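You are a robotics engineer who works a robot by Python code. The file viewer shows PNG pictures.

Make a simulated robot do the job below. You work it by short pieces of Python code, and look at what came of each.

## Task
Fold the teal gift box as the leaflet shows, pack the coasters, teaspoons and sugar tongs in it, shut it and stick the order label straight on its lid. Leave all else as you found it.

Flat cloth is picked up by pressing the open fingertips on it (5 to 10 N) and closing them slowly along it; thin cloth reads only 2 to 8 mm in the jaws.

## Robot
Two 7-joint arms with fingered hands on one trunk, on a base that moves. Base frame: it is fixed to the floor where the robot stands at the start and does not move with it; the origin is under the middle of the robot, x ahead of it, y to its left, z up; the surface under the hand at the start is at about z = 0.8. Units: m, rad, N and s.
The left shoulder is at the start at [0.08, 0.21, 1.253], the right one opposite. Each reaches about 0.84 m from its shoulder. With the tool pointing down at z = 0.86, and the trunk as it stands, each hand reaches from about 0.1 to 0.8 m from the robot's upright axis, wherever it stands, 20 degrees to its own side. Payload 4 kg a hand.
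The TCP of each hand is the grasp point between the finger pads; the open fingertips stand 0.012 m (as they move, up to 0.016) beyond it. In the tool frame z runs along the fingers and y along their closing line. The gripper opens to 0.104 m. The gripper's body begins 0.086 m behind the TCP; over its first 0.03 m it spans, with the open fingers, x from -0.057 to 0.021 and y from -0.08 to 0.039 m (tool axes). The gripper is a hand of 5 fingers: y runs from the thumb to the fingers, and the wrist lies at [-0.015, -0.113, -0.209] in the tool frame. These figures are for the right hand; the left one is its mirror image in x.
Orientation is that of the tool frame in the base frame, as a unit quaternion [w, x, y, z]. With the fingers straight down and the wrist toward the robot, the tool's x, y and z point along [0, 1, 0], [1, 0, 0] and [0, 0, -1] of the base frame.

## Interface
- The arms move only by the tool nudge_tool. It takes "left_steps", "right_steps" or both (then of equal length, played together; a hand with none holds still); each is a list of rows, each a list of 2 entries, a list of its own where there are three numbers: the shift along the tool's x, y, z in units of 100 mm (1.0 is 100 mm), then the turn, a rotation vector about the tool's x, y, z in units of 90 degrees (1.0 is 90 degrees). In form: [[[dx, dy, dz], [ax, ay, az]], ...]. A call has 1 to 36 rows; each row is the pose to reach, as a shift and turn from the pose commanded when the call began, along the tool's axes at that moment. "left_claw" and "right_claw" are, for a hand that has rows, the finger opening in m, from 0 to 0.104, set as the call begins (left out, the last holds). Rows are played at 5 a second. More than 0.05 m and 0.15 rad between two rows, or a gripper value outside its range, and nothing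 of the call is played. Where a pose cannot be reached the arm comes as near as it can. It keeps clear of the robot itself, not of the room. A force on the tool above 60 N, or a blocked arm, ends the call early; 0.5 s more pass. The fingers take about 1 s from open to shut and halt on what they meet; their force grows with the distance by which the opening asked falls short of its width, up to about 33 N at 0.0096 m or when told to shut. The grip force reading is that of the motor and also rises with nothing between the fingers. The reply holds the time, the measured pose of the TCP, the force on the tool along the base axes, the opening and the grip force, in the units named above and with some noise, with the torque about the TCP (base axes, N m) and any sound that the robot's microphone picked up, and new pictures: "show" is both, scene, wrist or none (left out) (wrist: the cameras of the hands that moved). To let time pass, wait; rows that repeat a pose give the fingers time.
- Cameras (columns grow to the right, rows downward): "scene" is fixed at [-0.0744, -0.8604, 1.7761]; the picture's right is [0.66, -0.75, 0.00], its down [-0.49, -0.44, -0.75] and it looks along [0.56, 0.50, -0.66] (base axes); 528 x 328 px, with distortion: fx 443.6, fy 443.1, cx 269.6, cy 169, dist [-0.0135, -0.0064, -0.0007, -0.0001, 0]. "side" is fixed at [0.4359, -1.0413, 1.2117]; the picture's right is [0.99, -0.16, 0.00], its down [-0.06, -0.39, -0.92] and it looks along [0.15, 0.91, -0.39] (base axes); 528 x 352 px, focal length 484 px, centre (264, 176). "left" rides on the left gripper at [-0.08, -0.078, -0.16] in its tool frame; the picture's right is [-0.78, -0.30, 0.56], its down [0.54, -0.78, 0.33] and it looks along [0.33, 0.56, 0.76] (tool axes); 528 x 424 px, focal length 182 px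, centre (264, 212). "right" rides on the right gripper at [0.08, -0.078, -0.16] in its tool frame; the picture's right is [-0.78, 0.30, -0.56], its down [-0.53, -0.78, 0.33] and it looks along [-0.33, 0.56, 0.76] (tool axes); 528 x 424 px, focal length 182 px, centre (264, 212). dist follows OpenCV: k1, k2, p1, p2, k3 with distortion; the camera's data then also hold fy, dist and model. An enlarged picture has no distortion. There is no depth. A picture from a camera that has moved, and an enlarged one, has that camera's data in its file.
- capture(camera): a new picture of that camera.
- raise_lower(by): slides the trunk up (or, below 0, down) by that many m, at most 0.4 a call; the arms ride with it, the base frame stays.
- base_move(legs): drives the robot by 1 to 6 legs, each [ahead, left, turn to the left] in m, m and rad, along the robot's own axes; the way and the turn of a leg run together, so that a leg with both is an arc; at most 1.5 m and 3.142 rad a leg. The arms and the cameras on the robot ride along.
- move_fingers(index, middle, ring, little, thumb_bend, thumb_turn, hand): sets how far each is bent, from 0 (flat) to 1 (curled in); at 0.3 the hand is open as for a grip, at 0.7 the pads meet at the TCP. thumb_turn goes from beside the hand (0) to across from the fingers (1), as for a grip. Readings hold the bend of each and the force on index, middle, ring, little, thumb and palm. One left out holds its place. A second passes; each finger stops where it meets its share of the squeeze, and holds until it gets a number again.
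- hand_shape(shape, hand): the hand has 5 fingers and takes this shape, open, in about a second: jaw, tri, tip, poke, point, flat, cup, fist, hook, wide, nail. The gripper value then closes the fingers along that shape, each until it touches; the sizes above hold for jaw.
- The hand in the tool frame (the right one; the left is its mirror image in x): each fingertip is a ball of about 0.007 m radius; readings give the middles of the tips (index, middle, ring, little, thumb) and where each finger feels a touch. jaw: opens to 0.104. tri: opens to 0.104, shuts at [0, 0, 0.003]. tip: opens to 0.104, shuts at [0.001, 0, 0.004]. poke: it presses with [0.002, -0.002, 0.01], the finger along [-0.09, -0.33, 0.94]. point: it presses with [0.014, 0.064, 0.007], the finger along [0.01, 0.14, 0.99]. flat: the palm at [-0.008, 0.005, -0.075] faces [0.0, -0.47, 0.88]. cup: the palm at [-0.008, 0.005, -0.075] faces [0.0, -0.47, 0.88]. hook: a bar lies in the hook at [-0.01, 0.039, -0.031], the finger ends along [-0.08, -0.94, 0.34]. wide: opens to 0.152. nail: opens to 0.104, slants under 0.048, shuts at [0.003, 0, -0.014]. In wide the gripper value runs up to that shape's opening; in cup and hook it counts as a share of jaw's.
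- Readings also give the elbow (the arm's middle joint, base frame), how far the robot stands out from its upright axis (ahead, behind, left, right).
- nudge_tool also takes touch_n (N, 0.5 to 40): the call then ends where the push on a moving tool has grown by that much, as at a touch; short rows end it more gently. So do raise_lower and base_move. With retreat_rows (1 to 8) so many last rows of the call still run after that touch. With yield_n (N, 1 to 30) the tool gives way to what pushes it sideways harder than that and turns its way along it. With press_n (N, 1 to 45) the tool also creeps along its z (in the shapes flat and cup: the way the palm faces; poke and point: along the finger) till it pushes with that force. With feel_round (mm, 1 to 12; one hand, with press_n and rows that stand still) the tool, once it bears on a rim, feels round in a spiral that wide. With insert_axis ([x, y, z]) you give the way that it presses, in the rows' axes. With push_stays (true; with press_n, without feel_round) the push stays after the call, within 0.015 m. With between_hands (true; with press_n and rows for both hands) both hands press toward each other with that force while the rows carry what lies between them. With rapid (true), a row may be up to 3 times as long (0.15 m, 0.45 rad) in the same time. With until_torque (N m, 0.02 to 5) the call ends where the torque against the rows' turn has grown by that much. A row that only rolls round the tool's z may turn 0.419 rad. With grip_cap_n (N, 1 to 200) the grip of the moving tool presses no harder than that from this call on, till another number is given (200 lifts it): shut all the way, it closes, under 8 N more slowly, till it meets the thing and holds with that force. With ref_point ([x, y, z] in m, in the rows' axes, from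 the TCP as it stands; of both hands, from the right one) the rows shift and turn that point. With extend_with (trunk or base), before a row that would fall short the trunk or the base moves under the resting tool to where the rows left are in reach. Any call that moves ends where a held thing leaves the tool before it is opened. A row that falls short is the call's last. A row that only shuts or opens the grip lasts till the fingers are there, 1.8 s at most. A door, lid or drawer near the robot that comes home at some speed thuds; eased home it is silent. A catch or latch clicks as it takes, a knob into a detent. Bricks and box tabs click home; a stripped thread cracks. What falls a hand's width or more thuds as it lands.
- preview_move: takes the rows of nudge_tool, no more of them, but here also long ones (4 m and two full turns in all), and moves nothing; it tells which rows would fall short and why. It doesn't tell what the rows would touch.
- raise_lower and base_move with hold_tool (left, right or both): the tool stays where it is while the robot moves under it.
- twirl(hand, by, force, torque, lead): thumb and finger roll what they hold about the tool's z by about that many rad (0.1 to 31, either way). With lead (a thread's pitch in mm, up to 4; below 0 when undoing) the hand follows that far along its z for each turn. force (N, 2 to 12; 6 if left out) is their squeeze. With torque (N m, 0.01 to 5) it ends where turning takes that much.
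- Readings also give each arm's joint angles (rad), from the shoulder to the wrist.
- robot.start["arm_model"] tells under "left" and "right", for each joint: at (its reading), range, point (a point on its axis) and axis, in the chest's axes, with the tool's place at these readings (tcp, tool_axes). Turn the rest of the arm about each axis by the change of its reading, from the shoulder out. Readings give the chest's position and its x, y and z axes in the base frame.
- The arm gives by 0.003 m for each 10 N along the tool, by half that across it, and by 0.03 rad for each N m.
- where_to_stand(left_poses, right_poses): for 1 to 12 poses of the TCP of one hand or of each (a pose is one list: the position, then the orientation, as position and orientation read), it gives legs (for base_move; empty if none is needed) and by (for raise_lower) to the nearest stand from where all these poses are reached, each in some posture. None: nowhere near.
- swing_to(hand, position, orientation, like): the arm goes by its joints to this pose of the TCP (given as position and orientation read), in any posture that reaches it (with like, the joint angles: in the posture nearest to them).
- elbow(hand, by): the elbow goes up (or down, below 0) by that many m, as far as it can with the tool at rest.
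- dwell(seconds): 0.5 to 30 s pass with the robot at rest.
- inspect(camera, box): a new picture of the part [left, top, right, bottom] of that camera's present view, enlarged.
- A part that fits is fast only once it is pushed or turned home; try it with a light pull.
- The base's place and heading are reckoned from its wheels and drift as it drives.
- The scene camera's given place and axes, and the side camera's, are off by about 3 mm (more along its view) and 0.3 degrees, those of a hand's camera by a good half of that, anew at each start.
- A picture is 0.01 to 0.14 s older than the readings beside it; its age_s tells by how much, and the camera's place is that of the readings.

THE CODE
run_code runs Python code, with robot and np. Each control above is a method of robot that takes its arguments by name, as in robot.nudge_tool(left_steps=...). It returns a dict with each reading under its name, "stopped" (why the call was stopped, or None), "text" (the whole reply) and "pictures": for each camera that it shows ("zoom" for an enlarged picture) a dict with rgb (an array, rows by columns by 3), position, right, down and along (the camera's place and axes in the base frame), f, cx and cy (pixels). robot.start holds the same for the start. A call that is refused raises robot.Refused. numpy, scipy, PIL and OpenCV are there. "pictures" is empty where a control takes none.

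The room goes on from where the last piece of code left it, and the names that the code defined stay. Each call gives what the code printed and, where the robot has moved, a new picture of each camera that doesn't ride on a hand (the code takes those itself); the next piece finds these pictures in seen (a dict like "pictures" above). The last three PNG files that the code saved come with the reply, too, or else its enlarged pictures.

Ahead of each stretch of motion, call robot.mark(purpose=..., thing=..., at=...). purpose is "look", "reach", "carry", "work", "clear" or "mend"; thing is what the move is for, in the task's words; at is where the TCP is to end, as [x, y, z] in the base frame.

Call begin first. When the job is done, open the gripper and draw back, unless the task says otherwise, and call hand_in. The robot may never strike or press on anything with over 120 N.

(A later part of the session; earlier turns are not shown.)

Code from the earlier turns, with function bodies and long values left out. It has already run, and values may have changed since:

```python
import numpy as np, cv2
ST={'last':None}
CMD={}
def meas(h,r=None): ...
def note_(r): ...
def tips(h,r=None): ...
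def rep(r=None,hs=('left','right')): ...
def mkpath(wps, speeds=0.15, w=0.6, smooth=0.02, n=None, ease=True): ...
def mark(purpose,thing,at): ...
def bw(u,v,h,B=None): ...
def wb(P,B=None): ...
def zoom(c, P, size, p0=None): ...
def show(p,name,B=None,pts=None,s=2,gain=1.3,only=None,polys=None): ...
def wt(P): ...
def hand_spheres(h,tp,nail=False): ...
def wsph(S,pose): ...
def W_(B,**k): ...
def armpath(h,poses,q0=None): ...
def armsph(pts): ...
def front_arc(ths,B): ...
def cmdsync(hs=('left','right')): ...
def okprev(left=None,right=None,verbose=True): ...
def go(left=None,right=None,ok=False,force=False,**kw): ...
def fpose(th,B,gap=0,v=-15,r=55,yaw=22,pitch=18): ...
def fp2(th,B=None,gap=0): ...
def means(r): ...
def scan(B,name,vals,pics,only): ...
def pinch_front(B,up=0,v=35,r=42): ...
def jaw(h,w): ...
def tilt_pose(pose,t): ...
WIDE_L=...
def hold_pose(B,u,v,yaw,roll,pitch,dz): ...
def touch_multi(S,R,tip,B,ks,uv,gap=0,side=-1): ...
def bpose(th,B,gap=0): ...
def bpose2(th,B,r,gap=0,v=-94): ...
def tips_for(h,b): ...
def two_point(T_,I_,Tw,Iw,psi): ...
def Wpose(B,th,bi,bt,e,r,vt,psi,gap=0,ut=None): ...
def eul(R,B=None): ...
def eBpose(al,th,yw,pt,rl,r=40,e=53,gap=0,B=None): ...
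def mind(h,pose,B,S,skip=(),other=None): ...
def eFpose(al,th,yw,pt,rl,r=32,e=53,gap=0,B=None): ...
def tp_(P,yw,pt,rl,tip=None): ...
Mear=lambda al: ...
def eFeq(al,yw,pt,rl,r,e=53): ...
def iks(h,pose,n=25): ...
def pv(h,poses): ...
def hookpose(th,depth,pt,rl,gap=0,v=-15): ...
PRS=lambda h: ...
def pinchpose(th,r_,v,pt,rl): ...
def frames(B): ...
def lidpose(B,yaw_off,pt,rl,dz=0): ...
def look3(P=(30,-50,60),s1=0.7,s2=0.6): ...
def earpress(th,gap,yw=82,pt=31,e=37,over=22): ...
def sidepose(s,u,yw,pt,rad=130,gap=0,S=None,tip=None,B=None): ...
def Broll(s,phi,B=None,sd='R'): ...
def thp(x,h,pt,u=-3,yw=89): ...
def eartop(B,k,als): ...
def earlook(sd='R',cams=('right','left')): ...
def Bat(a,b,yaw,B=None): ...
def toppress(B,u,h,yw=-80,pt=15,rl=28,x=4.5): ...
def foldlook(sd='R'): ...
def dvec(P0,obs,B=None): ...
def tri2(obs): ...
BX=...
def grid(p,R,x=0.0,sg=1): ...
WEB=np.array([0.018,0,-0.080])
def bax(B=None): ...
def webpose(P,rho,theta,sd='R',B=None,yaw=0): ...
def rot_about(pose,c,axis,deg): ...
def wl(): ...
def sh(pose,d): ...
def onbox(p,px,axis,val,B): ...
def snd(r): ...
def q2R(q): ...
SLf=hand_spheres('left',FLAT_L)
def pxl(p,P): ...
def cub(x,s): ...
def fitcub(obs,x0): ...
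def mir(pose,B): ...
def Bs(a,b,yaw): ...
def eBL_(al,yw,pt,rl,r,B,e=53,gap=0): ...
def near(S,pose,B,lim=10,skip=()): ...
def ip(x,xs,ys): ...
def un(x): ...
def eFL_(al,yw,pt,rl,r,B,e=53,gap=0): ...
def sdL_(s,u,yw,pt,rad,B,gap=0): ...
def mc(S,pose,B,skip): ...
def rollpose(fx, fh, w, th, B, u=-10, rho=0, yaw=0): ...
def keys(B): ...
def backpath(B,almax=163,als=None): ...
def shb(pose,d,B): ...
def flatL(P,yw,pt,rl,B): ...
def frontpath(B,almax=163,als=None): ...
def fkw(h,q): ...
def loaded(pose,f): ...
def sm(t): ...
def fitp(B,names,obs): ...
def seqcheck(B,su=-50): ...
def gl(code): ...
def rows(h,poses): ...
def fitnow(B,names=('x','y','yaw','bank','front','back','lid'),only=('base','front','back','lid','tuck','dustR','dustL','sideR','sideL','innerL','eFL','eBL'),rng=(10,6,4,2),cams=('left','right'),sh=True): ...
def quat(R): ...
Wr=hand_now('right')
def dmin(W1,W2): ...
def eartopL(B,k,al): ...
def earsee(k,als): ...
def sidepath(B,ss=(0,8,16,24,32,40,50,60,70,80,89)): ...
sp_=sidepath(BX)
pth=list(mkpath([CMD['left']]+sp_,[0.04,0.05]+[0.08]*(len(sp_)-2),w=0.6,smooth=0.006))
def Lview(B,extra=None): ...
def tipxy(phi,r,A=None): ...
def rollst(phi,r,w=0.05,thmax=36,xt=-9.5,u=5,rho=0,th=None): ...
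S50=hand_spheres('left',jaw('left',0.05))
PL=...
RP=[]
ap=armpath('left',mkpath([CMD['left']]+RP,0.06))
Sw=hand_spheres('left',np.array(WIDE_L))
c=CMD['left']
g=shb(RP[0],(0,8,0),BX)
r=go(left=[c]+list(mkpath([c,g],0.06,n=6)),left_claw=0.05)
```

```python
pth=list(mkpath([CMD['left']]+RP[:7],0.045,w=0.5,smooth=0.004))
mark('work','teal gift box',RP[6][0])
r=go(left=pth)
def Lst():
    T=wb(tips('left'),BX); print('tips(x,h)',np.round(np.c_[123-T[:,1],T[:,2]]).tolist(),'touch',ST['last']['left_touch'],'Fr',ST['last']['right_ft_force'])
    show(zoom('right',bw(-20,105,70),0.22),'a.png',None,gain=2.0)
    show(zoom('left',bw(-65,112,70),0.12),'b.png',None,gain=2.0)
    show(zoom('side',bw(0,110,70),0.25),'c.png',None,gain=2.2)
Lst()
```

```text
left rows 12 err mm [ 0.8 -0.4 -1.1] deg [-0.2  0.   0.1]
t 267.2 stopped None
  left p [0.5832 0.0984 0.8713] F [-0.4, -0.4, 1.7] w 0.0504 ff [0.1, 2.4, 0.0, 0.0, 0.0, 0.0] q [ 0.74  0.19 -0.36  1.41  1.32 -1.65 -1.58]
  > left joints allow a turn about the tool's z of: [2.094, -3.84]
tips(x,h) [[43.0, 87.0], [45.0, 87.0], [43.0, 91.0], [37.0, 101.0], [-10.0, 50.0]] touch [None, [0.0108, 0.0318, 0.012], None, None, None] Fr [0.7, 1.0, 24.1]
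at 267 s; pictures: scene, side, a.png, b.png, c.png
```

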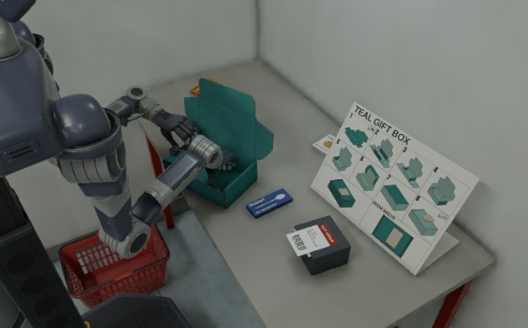

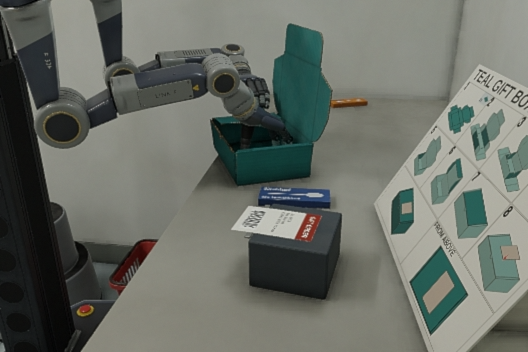

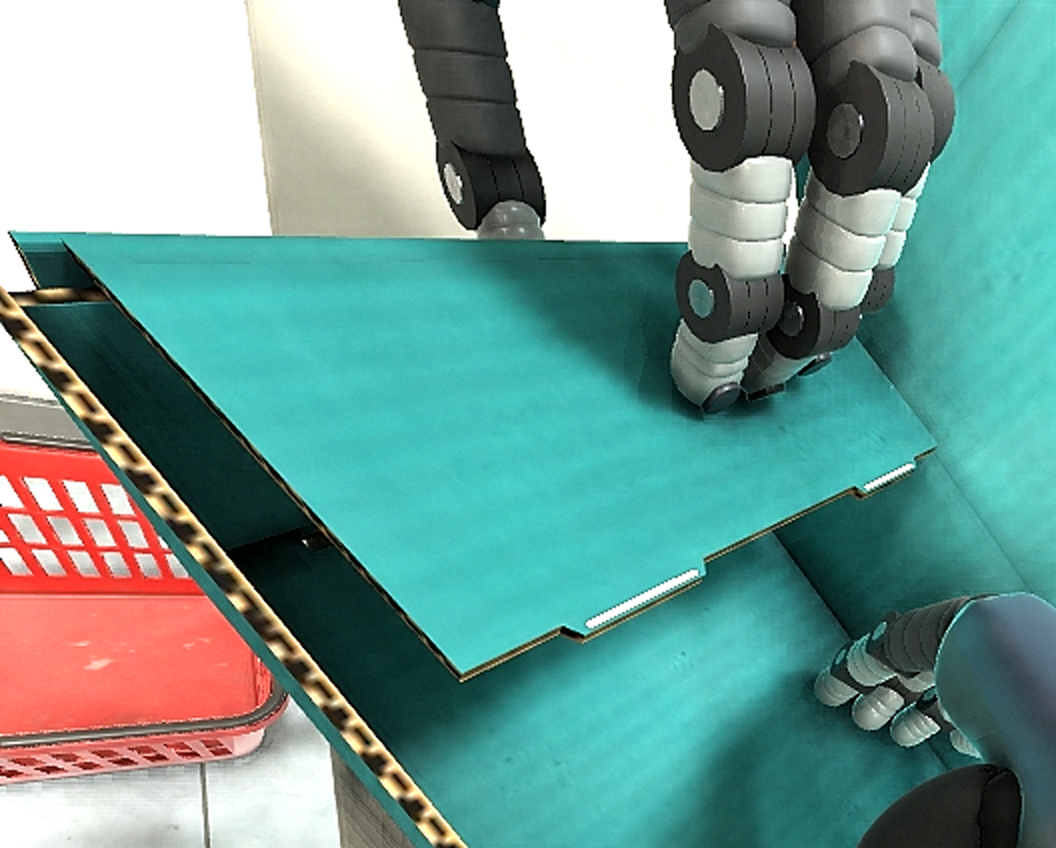

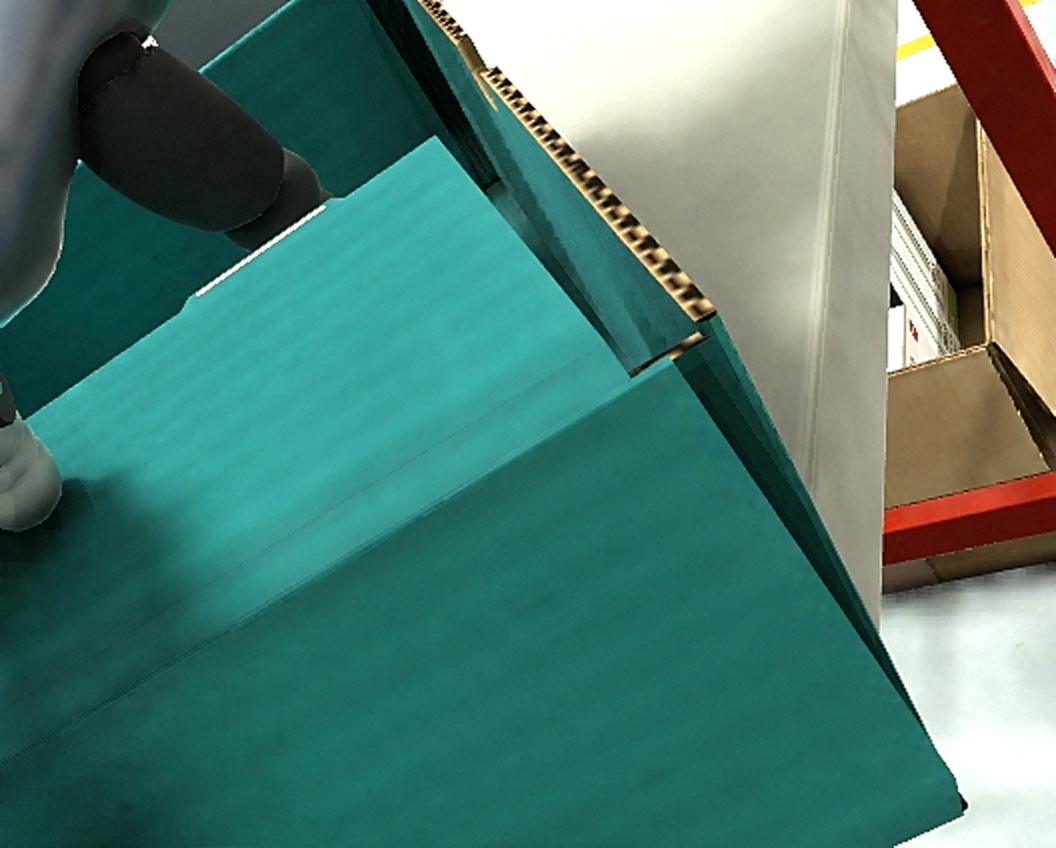

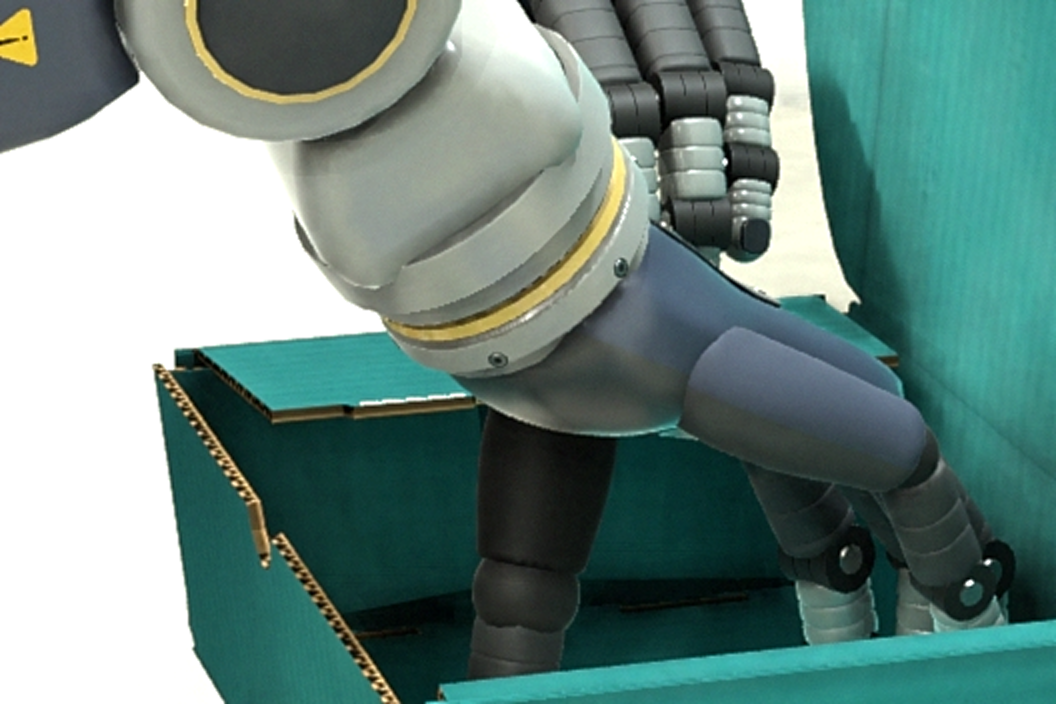

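```python
def rollst(phi,r,w=0.05,thmax=36,xt=-9.0,u=5,rho=0,th=None,A=None):
    fx,fh=tipxy(phi,r,A); D=w*1000+14.5
    if th is None: th=min(thmax,np.degrees(np.arccos(min(1,(fx-xt)/D))))
    return rollpose(fx,fh,w,th,BX,u=u,rho=rho),th
RP2=[]
for phi,r_,A_ in [(96,39,90),(105,41,95),(115,46,95)]:
    p_,th=rollst(phi,r_,thmax=38,A=A_); RP2.append(p_); T=wb(p_[0]+jaw('left',0.05)@p_[1].T,BX)
    print(phi,round(th),'finger',np.round([123-T[1][1],T[1][2]]),'thumb',np.round([123-T[4][1],T[4][2]]))
r=go(left=list(mkpath([CMD['left']]+RP2,0.025,w=0.4,smooth=0.003)))
Lst()
```

```text
96 32 finger [46. 79.] thumb [-9. 47.]
105 28 finger [48. 72.] thumb [-9. 43.]
115 21 finger [51. 63.] thumb [-9. 41.]
left rows 7 err mm [0.4 1.  1.4] deg [-0.3 -0.2 -0.1]
t 269.3 stopped None
  left p [0.5834 0.0947 0.8562] F [0.5, -0.5, 3.3] w 0.0504 ff [0.4, 2.4, 0.0, 0.0, 0.1, 0.0] q [ 0.74  0.2  -0.5   1.51  1.1  -1.58 -1.44]
  > left joints allow a turn about the tool's z of: [2.443, -2.793]
tips(x,h) [[50.0, 65.0], [50.0, 64.0], [50.0, 69.0], [48.0, 80.0], [-11.0, 42.0]] touch [[-0.006, 0.0269, 0.008], [0.0132, 0.0296, 0.0112], None, None, None] Fr [0.1, 0.2, 24.4]
at 269 s; pictures: scene, side, a.png, b.png, c.png
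```

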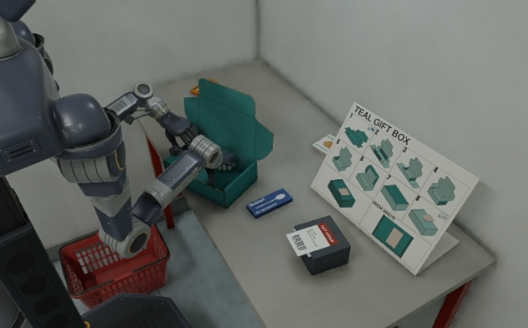

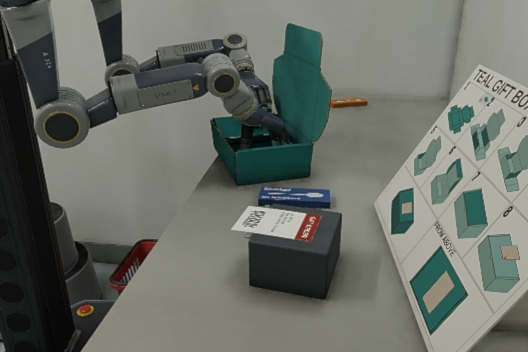

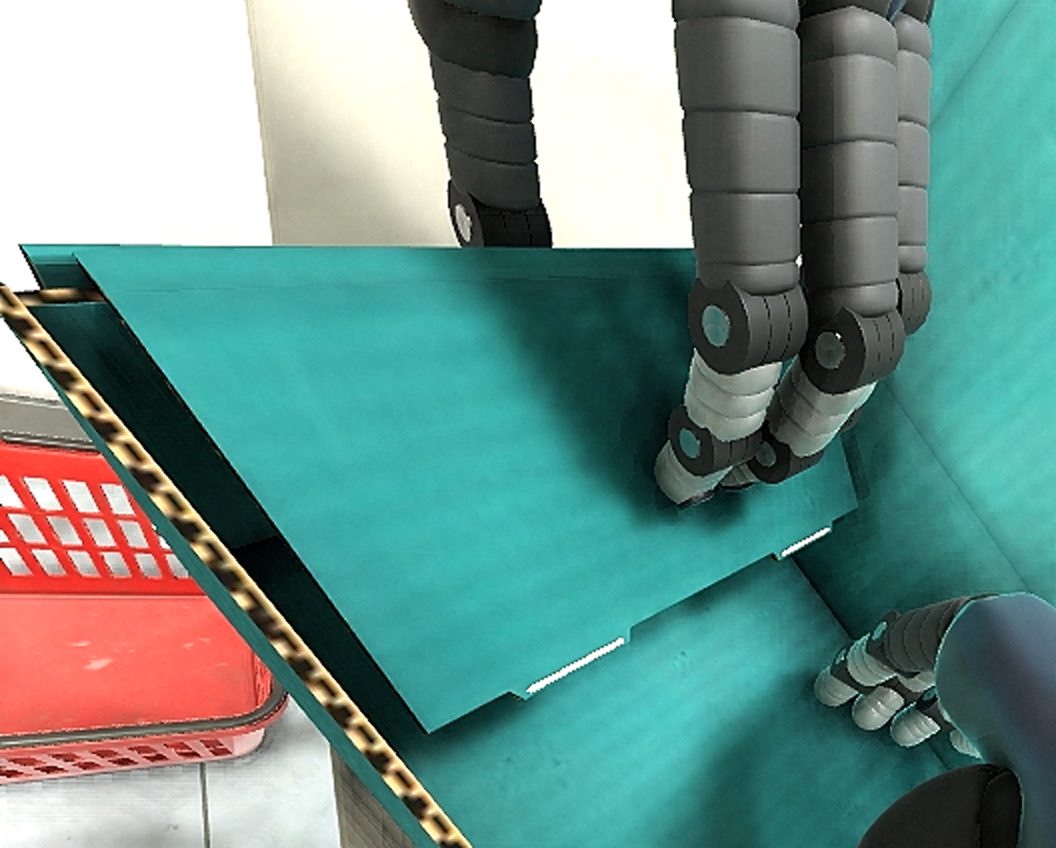

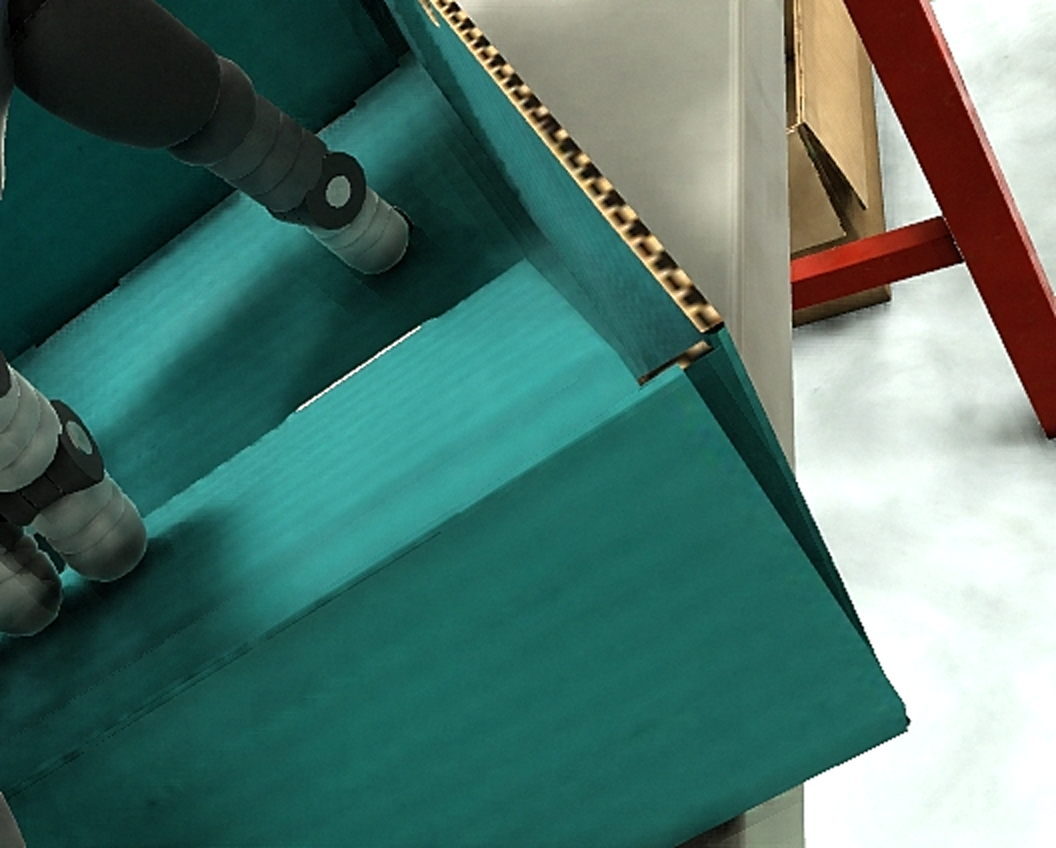

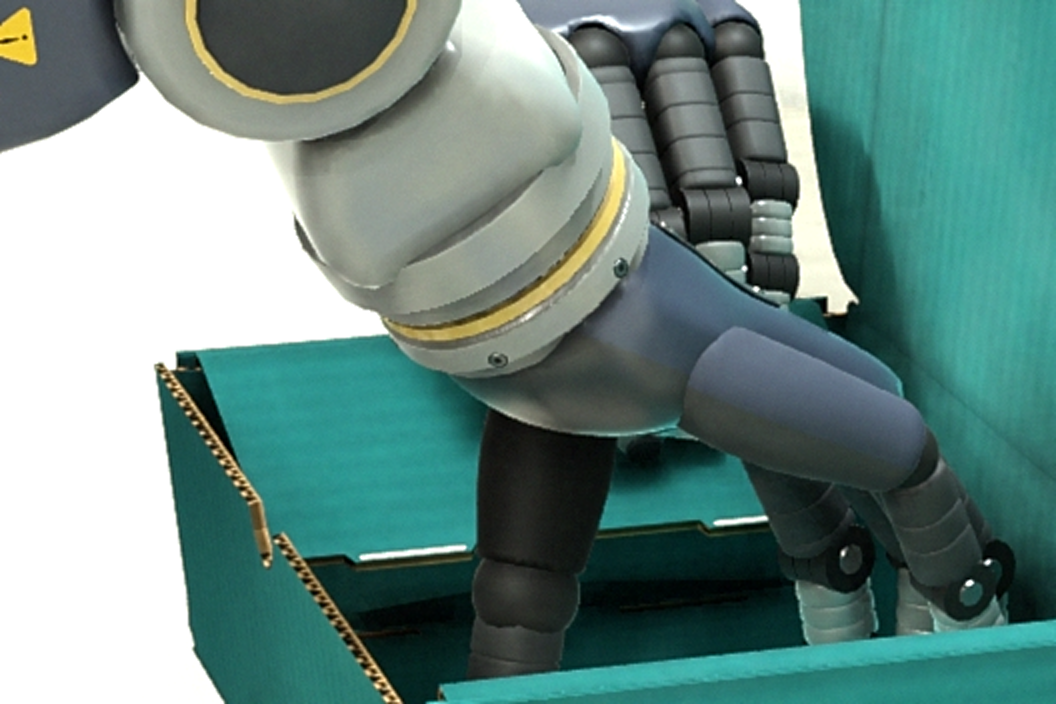

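```python
RP3=[]
for phi,r_,A_,th_ in [(122,50,106,17),(130,55,108,12),(138,61,108,8)]:
    p_,th=rollst(phi,r_,A=A_,th=th_,u=8); RP3.append(p_); T=wb(p_[0]+jaw('left',0.05)@p_[1].T,BX)
    print(phi,round(th),'finger',np.round([123-T[1][1],T[1][2]]),'thumb',np.round([123-T[4][1],T[4][2]]),near(S50,p_,W_(BX,sideL=90,stripL=A_,innerL=phi-A_,eFL=90,eBL=90),8),round(dmin(wsph(S50,p_),Wr)))
r=go(left=list(mkpath([CMD['left']]+RP3,0.03,w=0.4,smooth=0.003)))
Lst()
```

```text
122 17 finger [53. 54.] thumb [-9. 36.] sideL:0(thumb) innerL:0(middle) eBL:4(thumb) 42
130 12 finger [53. 44.] thumb [-9. 32.] innerL:0(index) sideL:1(thumb) eBL:4(thumb) 38
138 8 finger [53. 34.] thumb [-11.  26.] innerL:0(index) sideL:2(thumb) eBL:5(thumb) stripL:6(thumb) 34
left rows 6 err mm [-0.1  0.4 -0.1] deg [-0.  -0.1 -0.1]
t 270.9 stopped None
  left p [0.586  0.0939 0.8325] F [0.5, -1.5, 1.6] w 0.0497 ff [1.0, 1.2, 0.1, 0.0, 0.0, 0.0] q [ 0.67  0.23 -0.57  1.53  0.89 -1.54 -1.32]
  > left joints allow a turn about the tool's z of: [2.443, -2.793]
tips(x,h) [[52.0, 34.0], [54.0, 33.0], [53.0, 38.0], [53.0, 49.0], [-13.0, 26.0]] touch [[-0.0066, 0.027, 0.0086], [0.0109, 0.0278, 0.008], None, None, None] Fr [-0.8, 0.5, 23.6]
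at 271 s; pictures: scene, side, a.png, b.png, c.png
```

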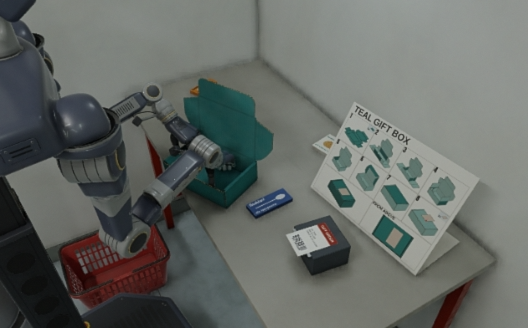

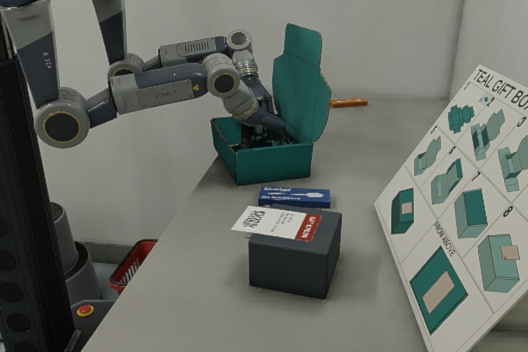

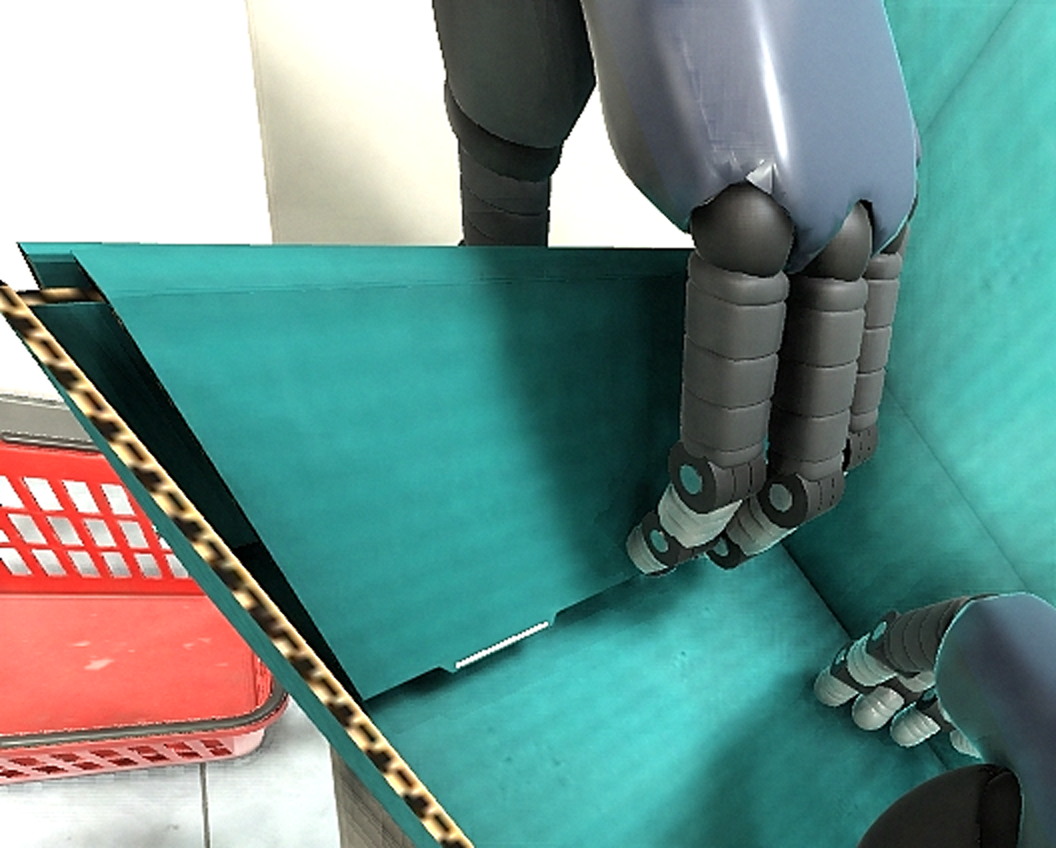

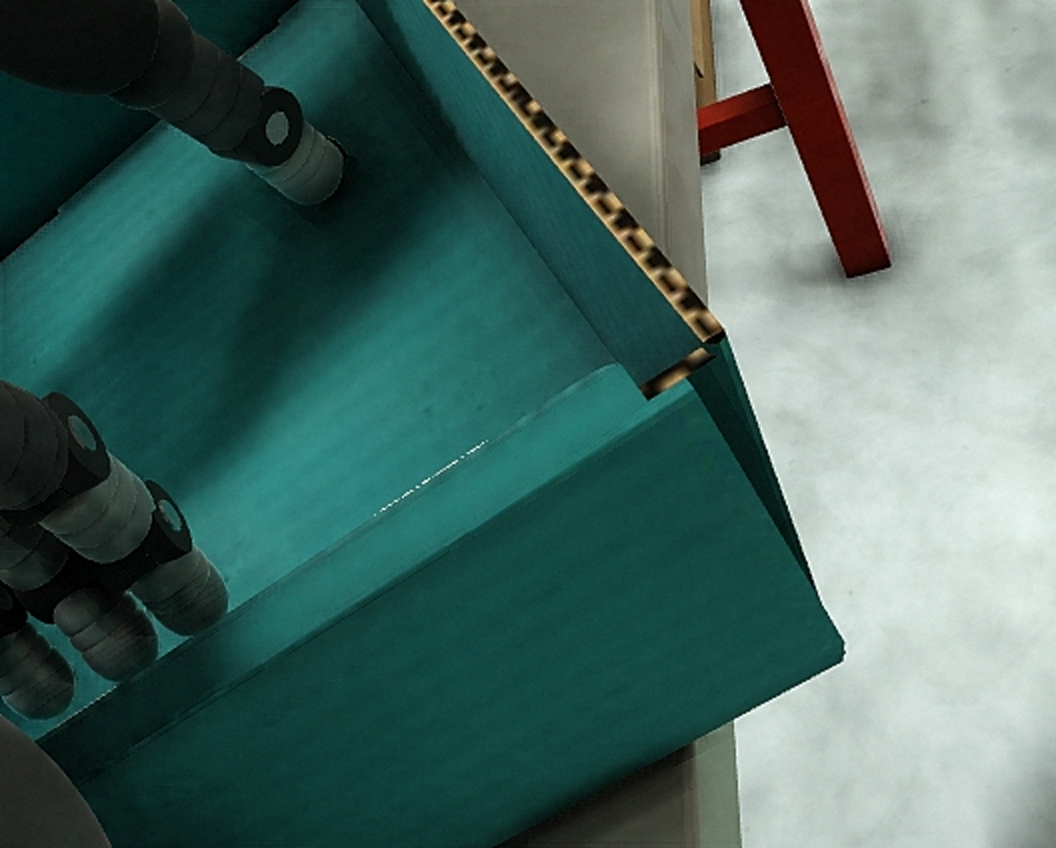

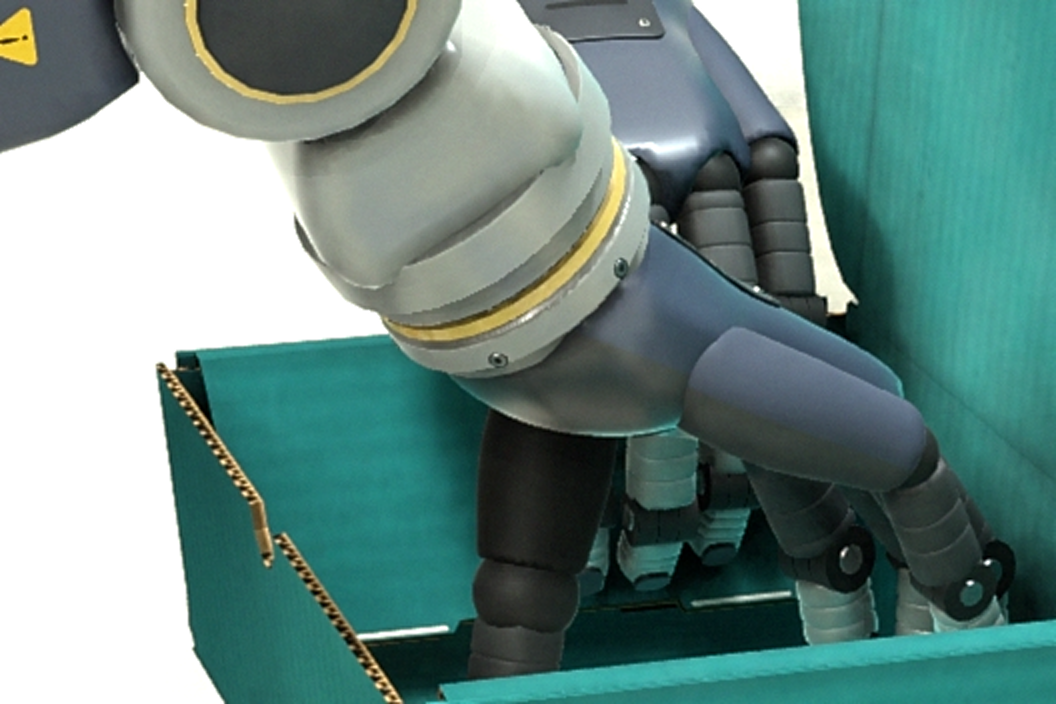

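```python
B2=fitnow(W_(BX,sideL=89,stripL=105,innerL=34,eFL=90,eBL=90),names=('x','y','yaw','front','back','lid'),only=('base','front','back','lid','tuck','dustR','dustL','sideR'),rng=(5,3,2),sh=False)
WEBL=WEB*np.array([-1,1,1])
tg=webpose((-38,120.5,77),38,1.5,'L',W_(BX,org=B2['org'],yaw=B2['yaw']))
pth=list(mkpath([CMD['left'],tg],0.05,w=0.45))
for p_ in pth:
    T=wb(p_[0]+jaw('left',0.05)@p_[1].T,BX); x,h=123-T[0][1],T[0][2]; d=np.hypot(x-5.9,h-73.3); phi=np.degrees(np.arctan2(x-5.9,h-73.3)+np.arcsin(8.3/d))
    print(np.round(T[:,0]),np.round([x,h]),'phi',round(phi),'r',round(np.sqrt(d*d-69)),near(S50,p_,W_(BX,sideL=90,stripL=108,innerL=phi-108,eFL=90,eBL=90),8),round(dmin(wsph(S50,p_),Wr)))
print(pv('left',pth))
```

```text
refine {'x': 591.6, 'y': -9.8, 'yaw': 7.4, 'front': 85.9, 'back': 85.4, 'lid': 1.1} n 983 med 0.29
[0.5646 0.1769 0.7996]
[ 0. 17. 33. 49.  6.] [53. 33.] phi 138 r 61 innerL:0(index) sideL:3(thumb) eBL:6(thumb) stripL:6(thumb) 34
[ 0. 17. 33. 49.  6.] [53. 33.] phi 138 r 61 innerL:0(index) sideL:3(thumb) eBL:6(thumb) stripL:6(thumb) 35
[ 1. 18. 34. 49.  7.] [52. 33.] phi 139 r 61 innerL:0(index) sideL:3(thumb) eBL:6(thumb) stripL:7(thumb) 35
[ 2. 19. 35. 50.  8.] [51. 32.] phi 140 r 61 innerL:0(index) sideL:4(thumb) eBL:7(thumb) stripL:7(thumb) 36
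[ 3. 20. 36. 50. 10.] [50. 31.] phi 142 r 61 innerL:0(index) sideL:5(thumb) 37
[ 5. 22. 37. 50. 11.] [49. 29.] phi 144 r 61 innerL:0(index) sideL:7(thumb) 38
[ 8. 24. 39. 51. 14.] [47. 28.] phi 146 r 61 innerL:0(index) 39
[10. 26. 40. 51. 16.] [45. 26.] phi 148 r 61 innerL:0(index) 41
[13. 28. 41. 51. 18.] [43. 24.] phi 151 r 61 innerL:0(index) 42
[15. 30. 43. 51. 20.] [41. 23.] phi 153 r 61 innerL:0(index) 43
[17. 32. 43. 50. 22.] [40. 21.] phi 155 r 61 innerL:0(index) 44
[19. 33. 44. 50. 24.] [38. 20.] phi 156 r 62 innerL:0(index) stripL:7(palm) sideL:8(palm) 45
[20. 34. 45. 50. 24.] [38. 20.] phi 157 r 62 innerL:0(index) stripL:5(palm) sideL:5(palm) eFL:8(palm) 46
[21. 34. 45. 50. 25.] [37. 19.] phi 158 r 62 innerL:0(index) stripL:3(palm) sideL:4(palm) eFL:6(palm) 46
[21. 35. 45. 50. 25.] [37. 19.] phi 158 r 62 innerL:0(index) stripL:3(palm) sideL:3(palm) eFL:5(palm) 46
[21. 35. 45. 50. 25.] [37. 19.] phi 158 r 62 innerL:0(index) stripL:2(palm) sideL:3(palm) eFL:5(palm) 46
['every row is in reach']
at 271 s; pictures: scene, side, 1239_zoom.png, 1241_zoom.png
```

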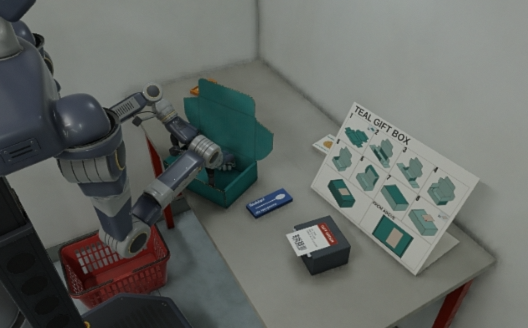

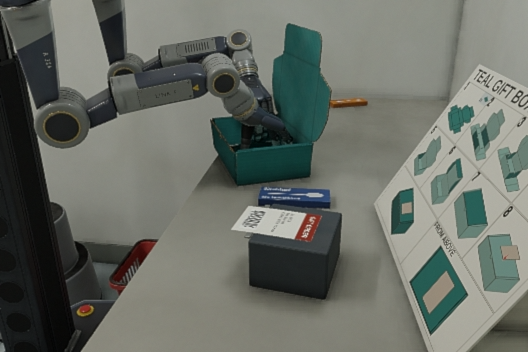

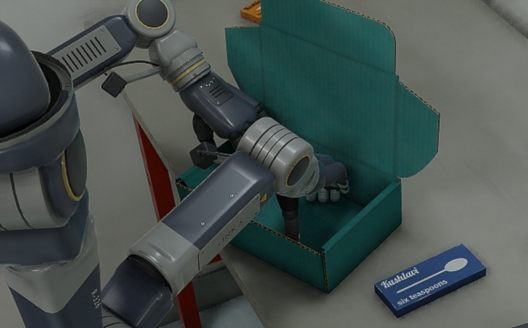

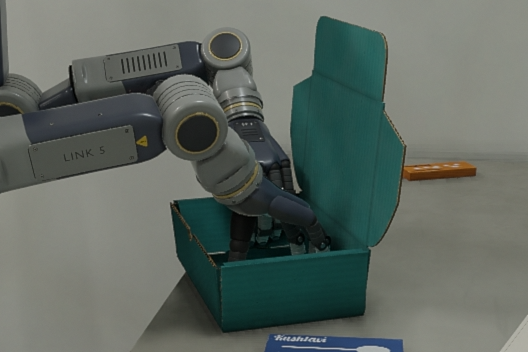

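```python
BX.update(org=B2['org'],yaw=B2['yaw'])
pth=list(mkpath([CMD['left'],tg],0.06,w=0.5))
r=go(left=pth)
def wlL():
    r=ST['last']; p,R=meas('left'); T=wb(tips('left'),BX)
    print('web',np.round(wb(p+R@WEBL,BX),1),'tips(x,h)',np.round(np.c_[123-T[:,1],T[:,2]]).tolist(),'M',r['left_moment'],'Fr',r['right_ft_force']); snd(r)
    show(zoom('right',bw(-20,112,40),0.2),'a.png',None,gain=2.4); show(zoom('left',bw(-62,118,72),0.09),'b.png',None,gain=2.0); show(zoom('side',bw(-20,115,50),0.2),'c.png',None,gain=2.4)
wlL()
```

```text
left rows 14 err mm [-1.  -1.1  2. ] deg [ 0.2  0.1 -0.2]
t 273.9 stopped None
  left p [0.6005 0.1105 0.8267] F [-0.6, -2.1, 0.9] w 0.0499 ff [2.1, 0.0, 0.0, 0.0, 0.0, 0.0] q [ 0.72 -0.22 -0.5   1.81  0.64 -1.04 -1.93]
  > left joints allow a turn about the tool's z of: [4.014, -0.524]
web [-39.  119.5  79.1] tips(x,h) [[37.0, 22.0], [37.0, 32.0], [38.0, 45.0], [39.0, 63.0], [-29.0, 25.0]] M [-0.08, 0.0, 0.02] Fr [0.4, 1.4, 24.1]
[]
at 274 s; pictures: scene, side, a.png, b.png, c.png
```

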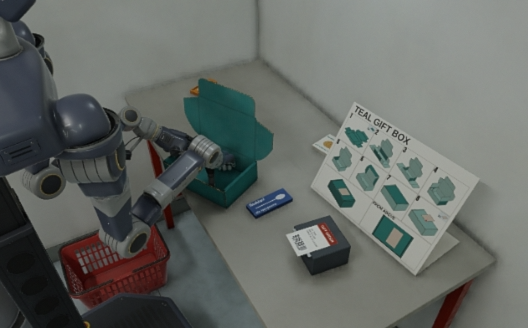

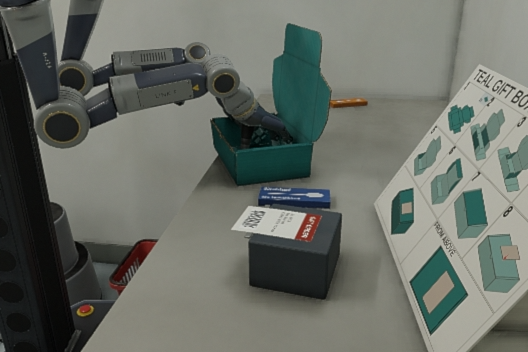

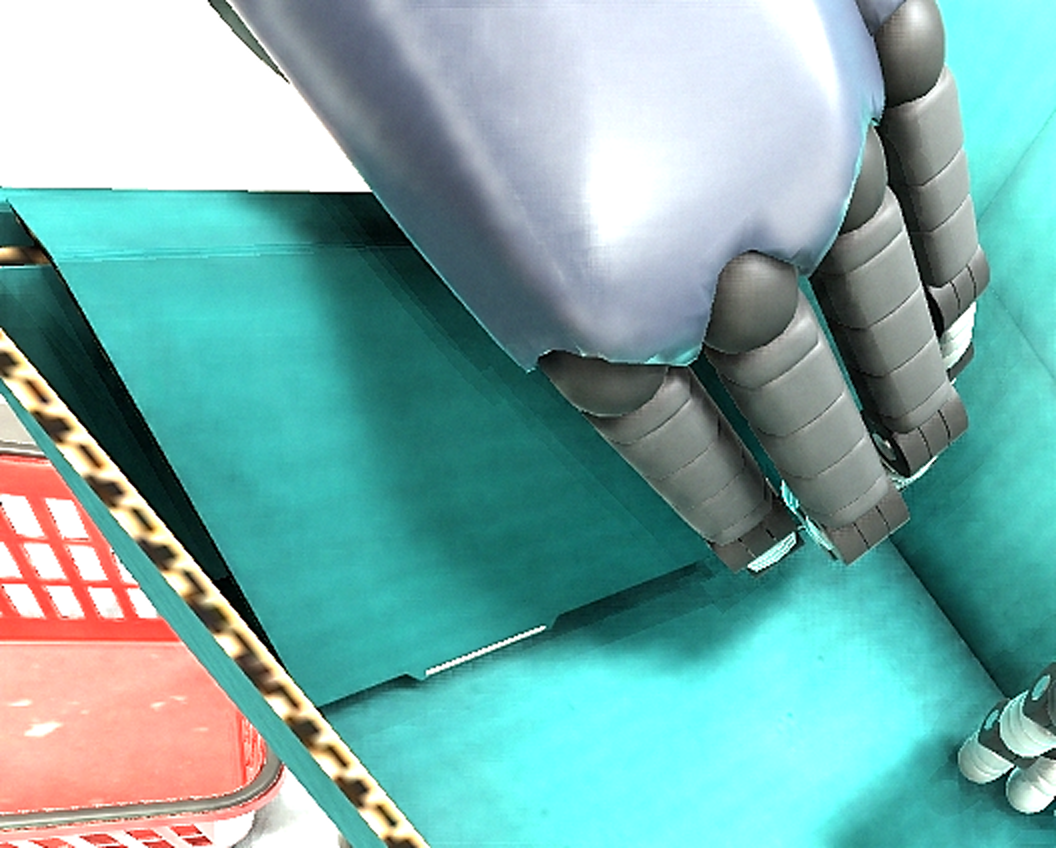

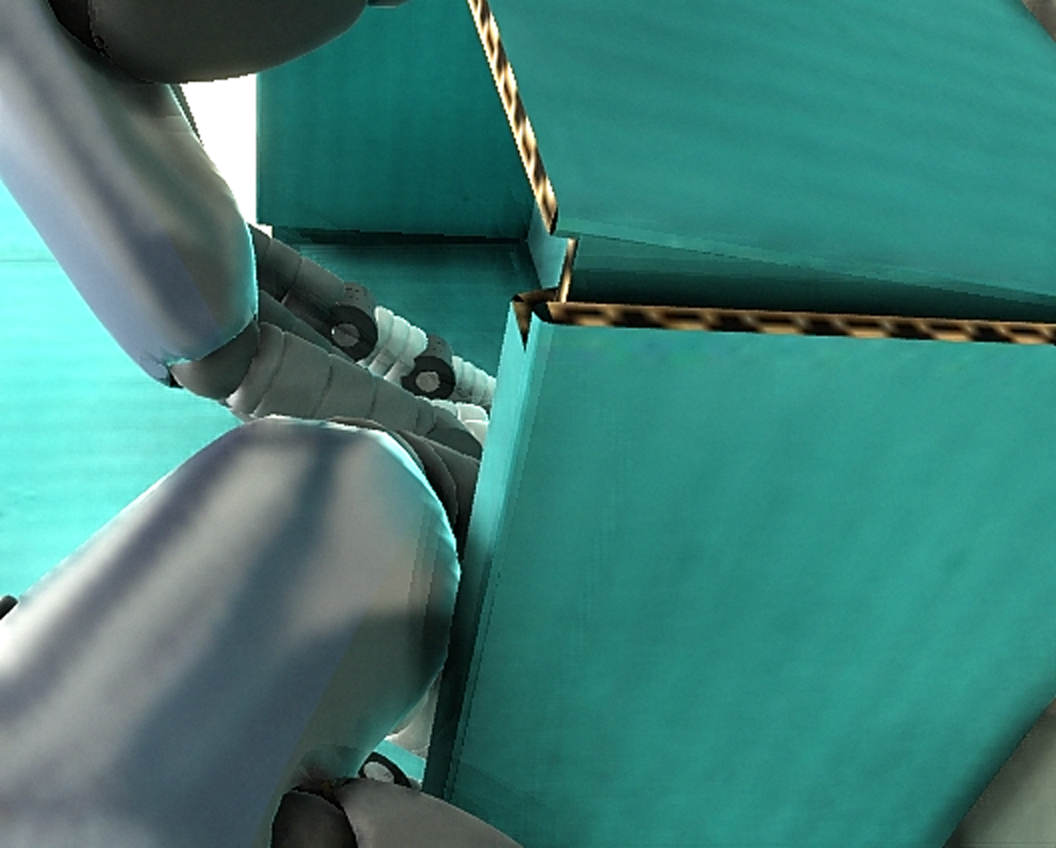

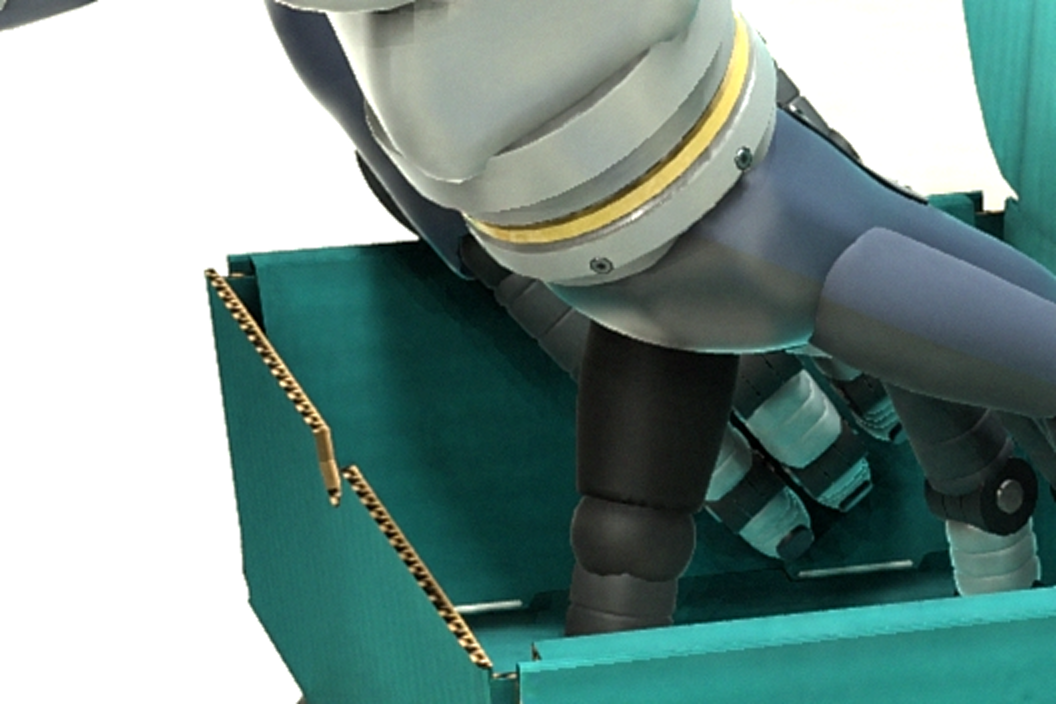

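```python
U,V,H=bax(BX); c=shb(CMD['left'],(0,0.5,-2),BX)
thp_=bw(25,131,23)
lift=shb(rot_about(c,thp_,-U,3.0),(0,0,2.5),BX)
r=go(left=[c,c,c,c]+list(mkpath([c,lift],0.02,n=4))+[lift],left_claw=0.0)
wlL()
```

```text
left rows 9 err mm [ 0.6 -0.8  1.5] deg [ 0.  -0.  -0.4]
t 276.2 stopped None
  left p [0.602  0.1113 0.8273] F [-0.1, -1.5, -0.6] w 0.0303 ff [0.7, 0.7, 0.3, 1.0, 0.8, 0.1] q [ 0.74 -0.22 -0.47  1.79  0.72 -1.06 -1.98]
  > left joints allow a turn about the tool's z of: [4.014, -0.524]
web [-37.5 123.3  79.5] tips(x,h) [[39.0, 23.0], [33.0, 34.0], [28.0, 46.0], [18.0, 65.0], [-9.0, 24.0]] M [0.06, 0.01, -0.06] Fr [-0.4, 1.7, 23.6]
[]
at 276 s; pictures: scene, side, a.png, b.png, c.png
```

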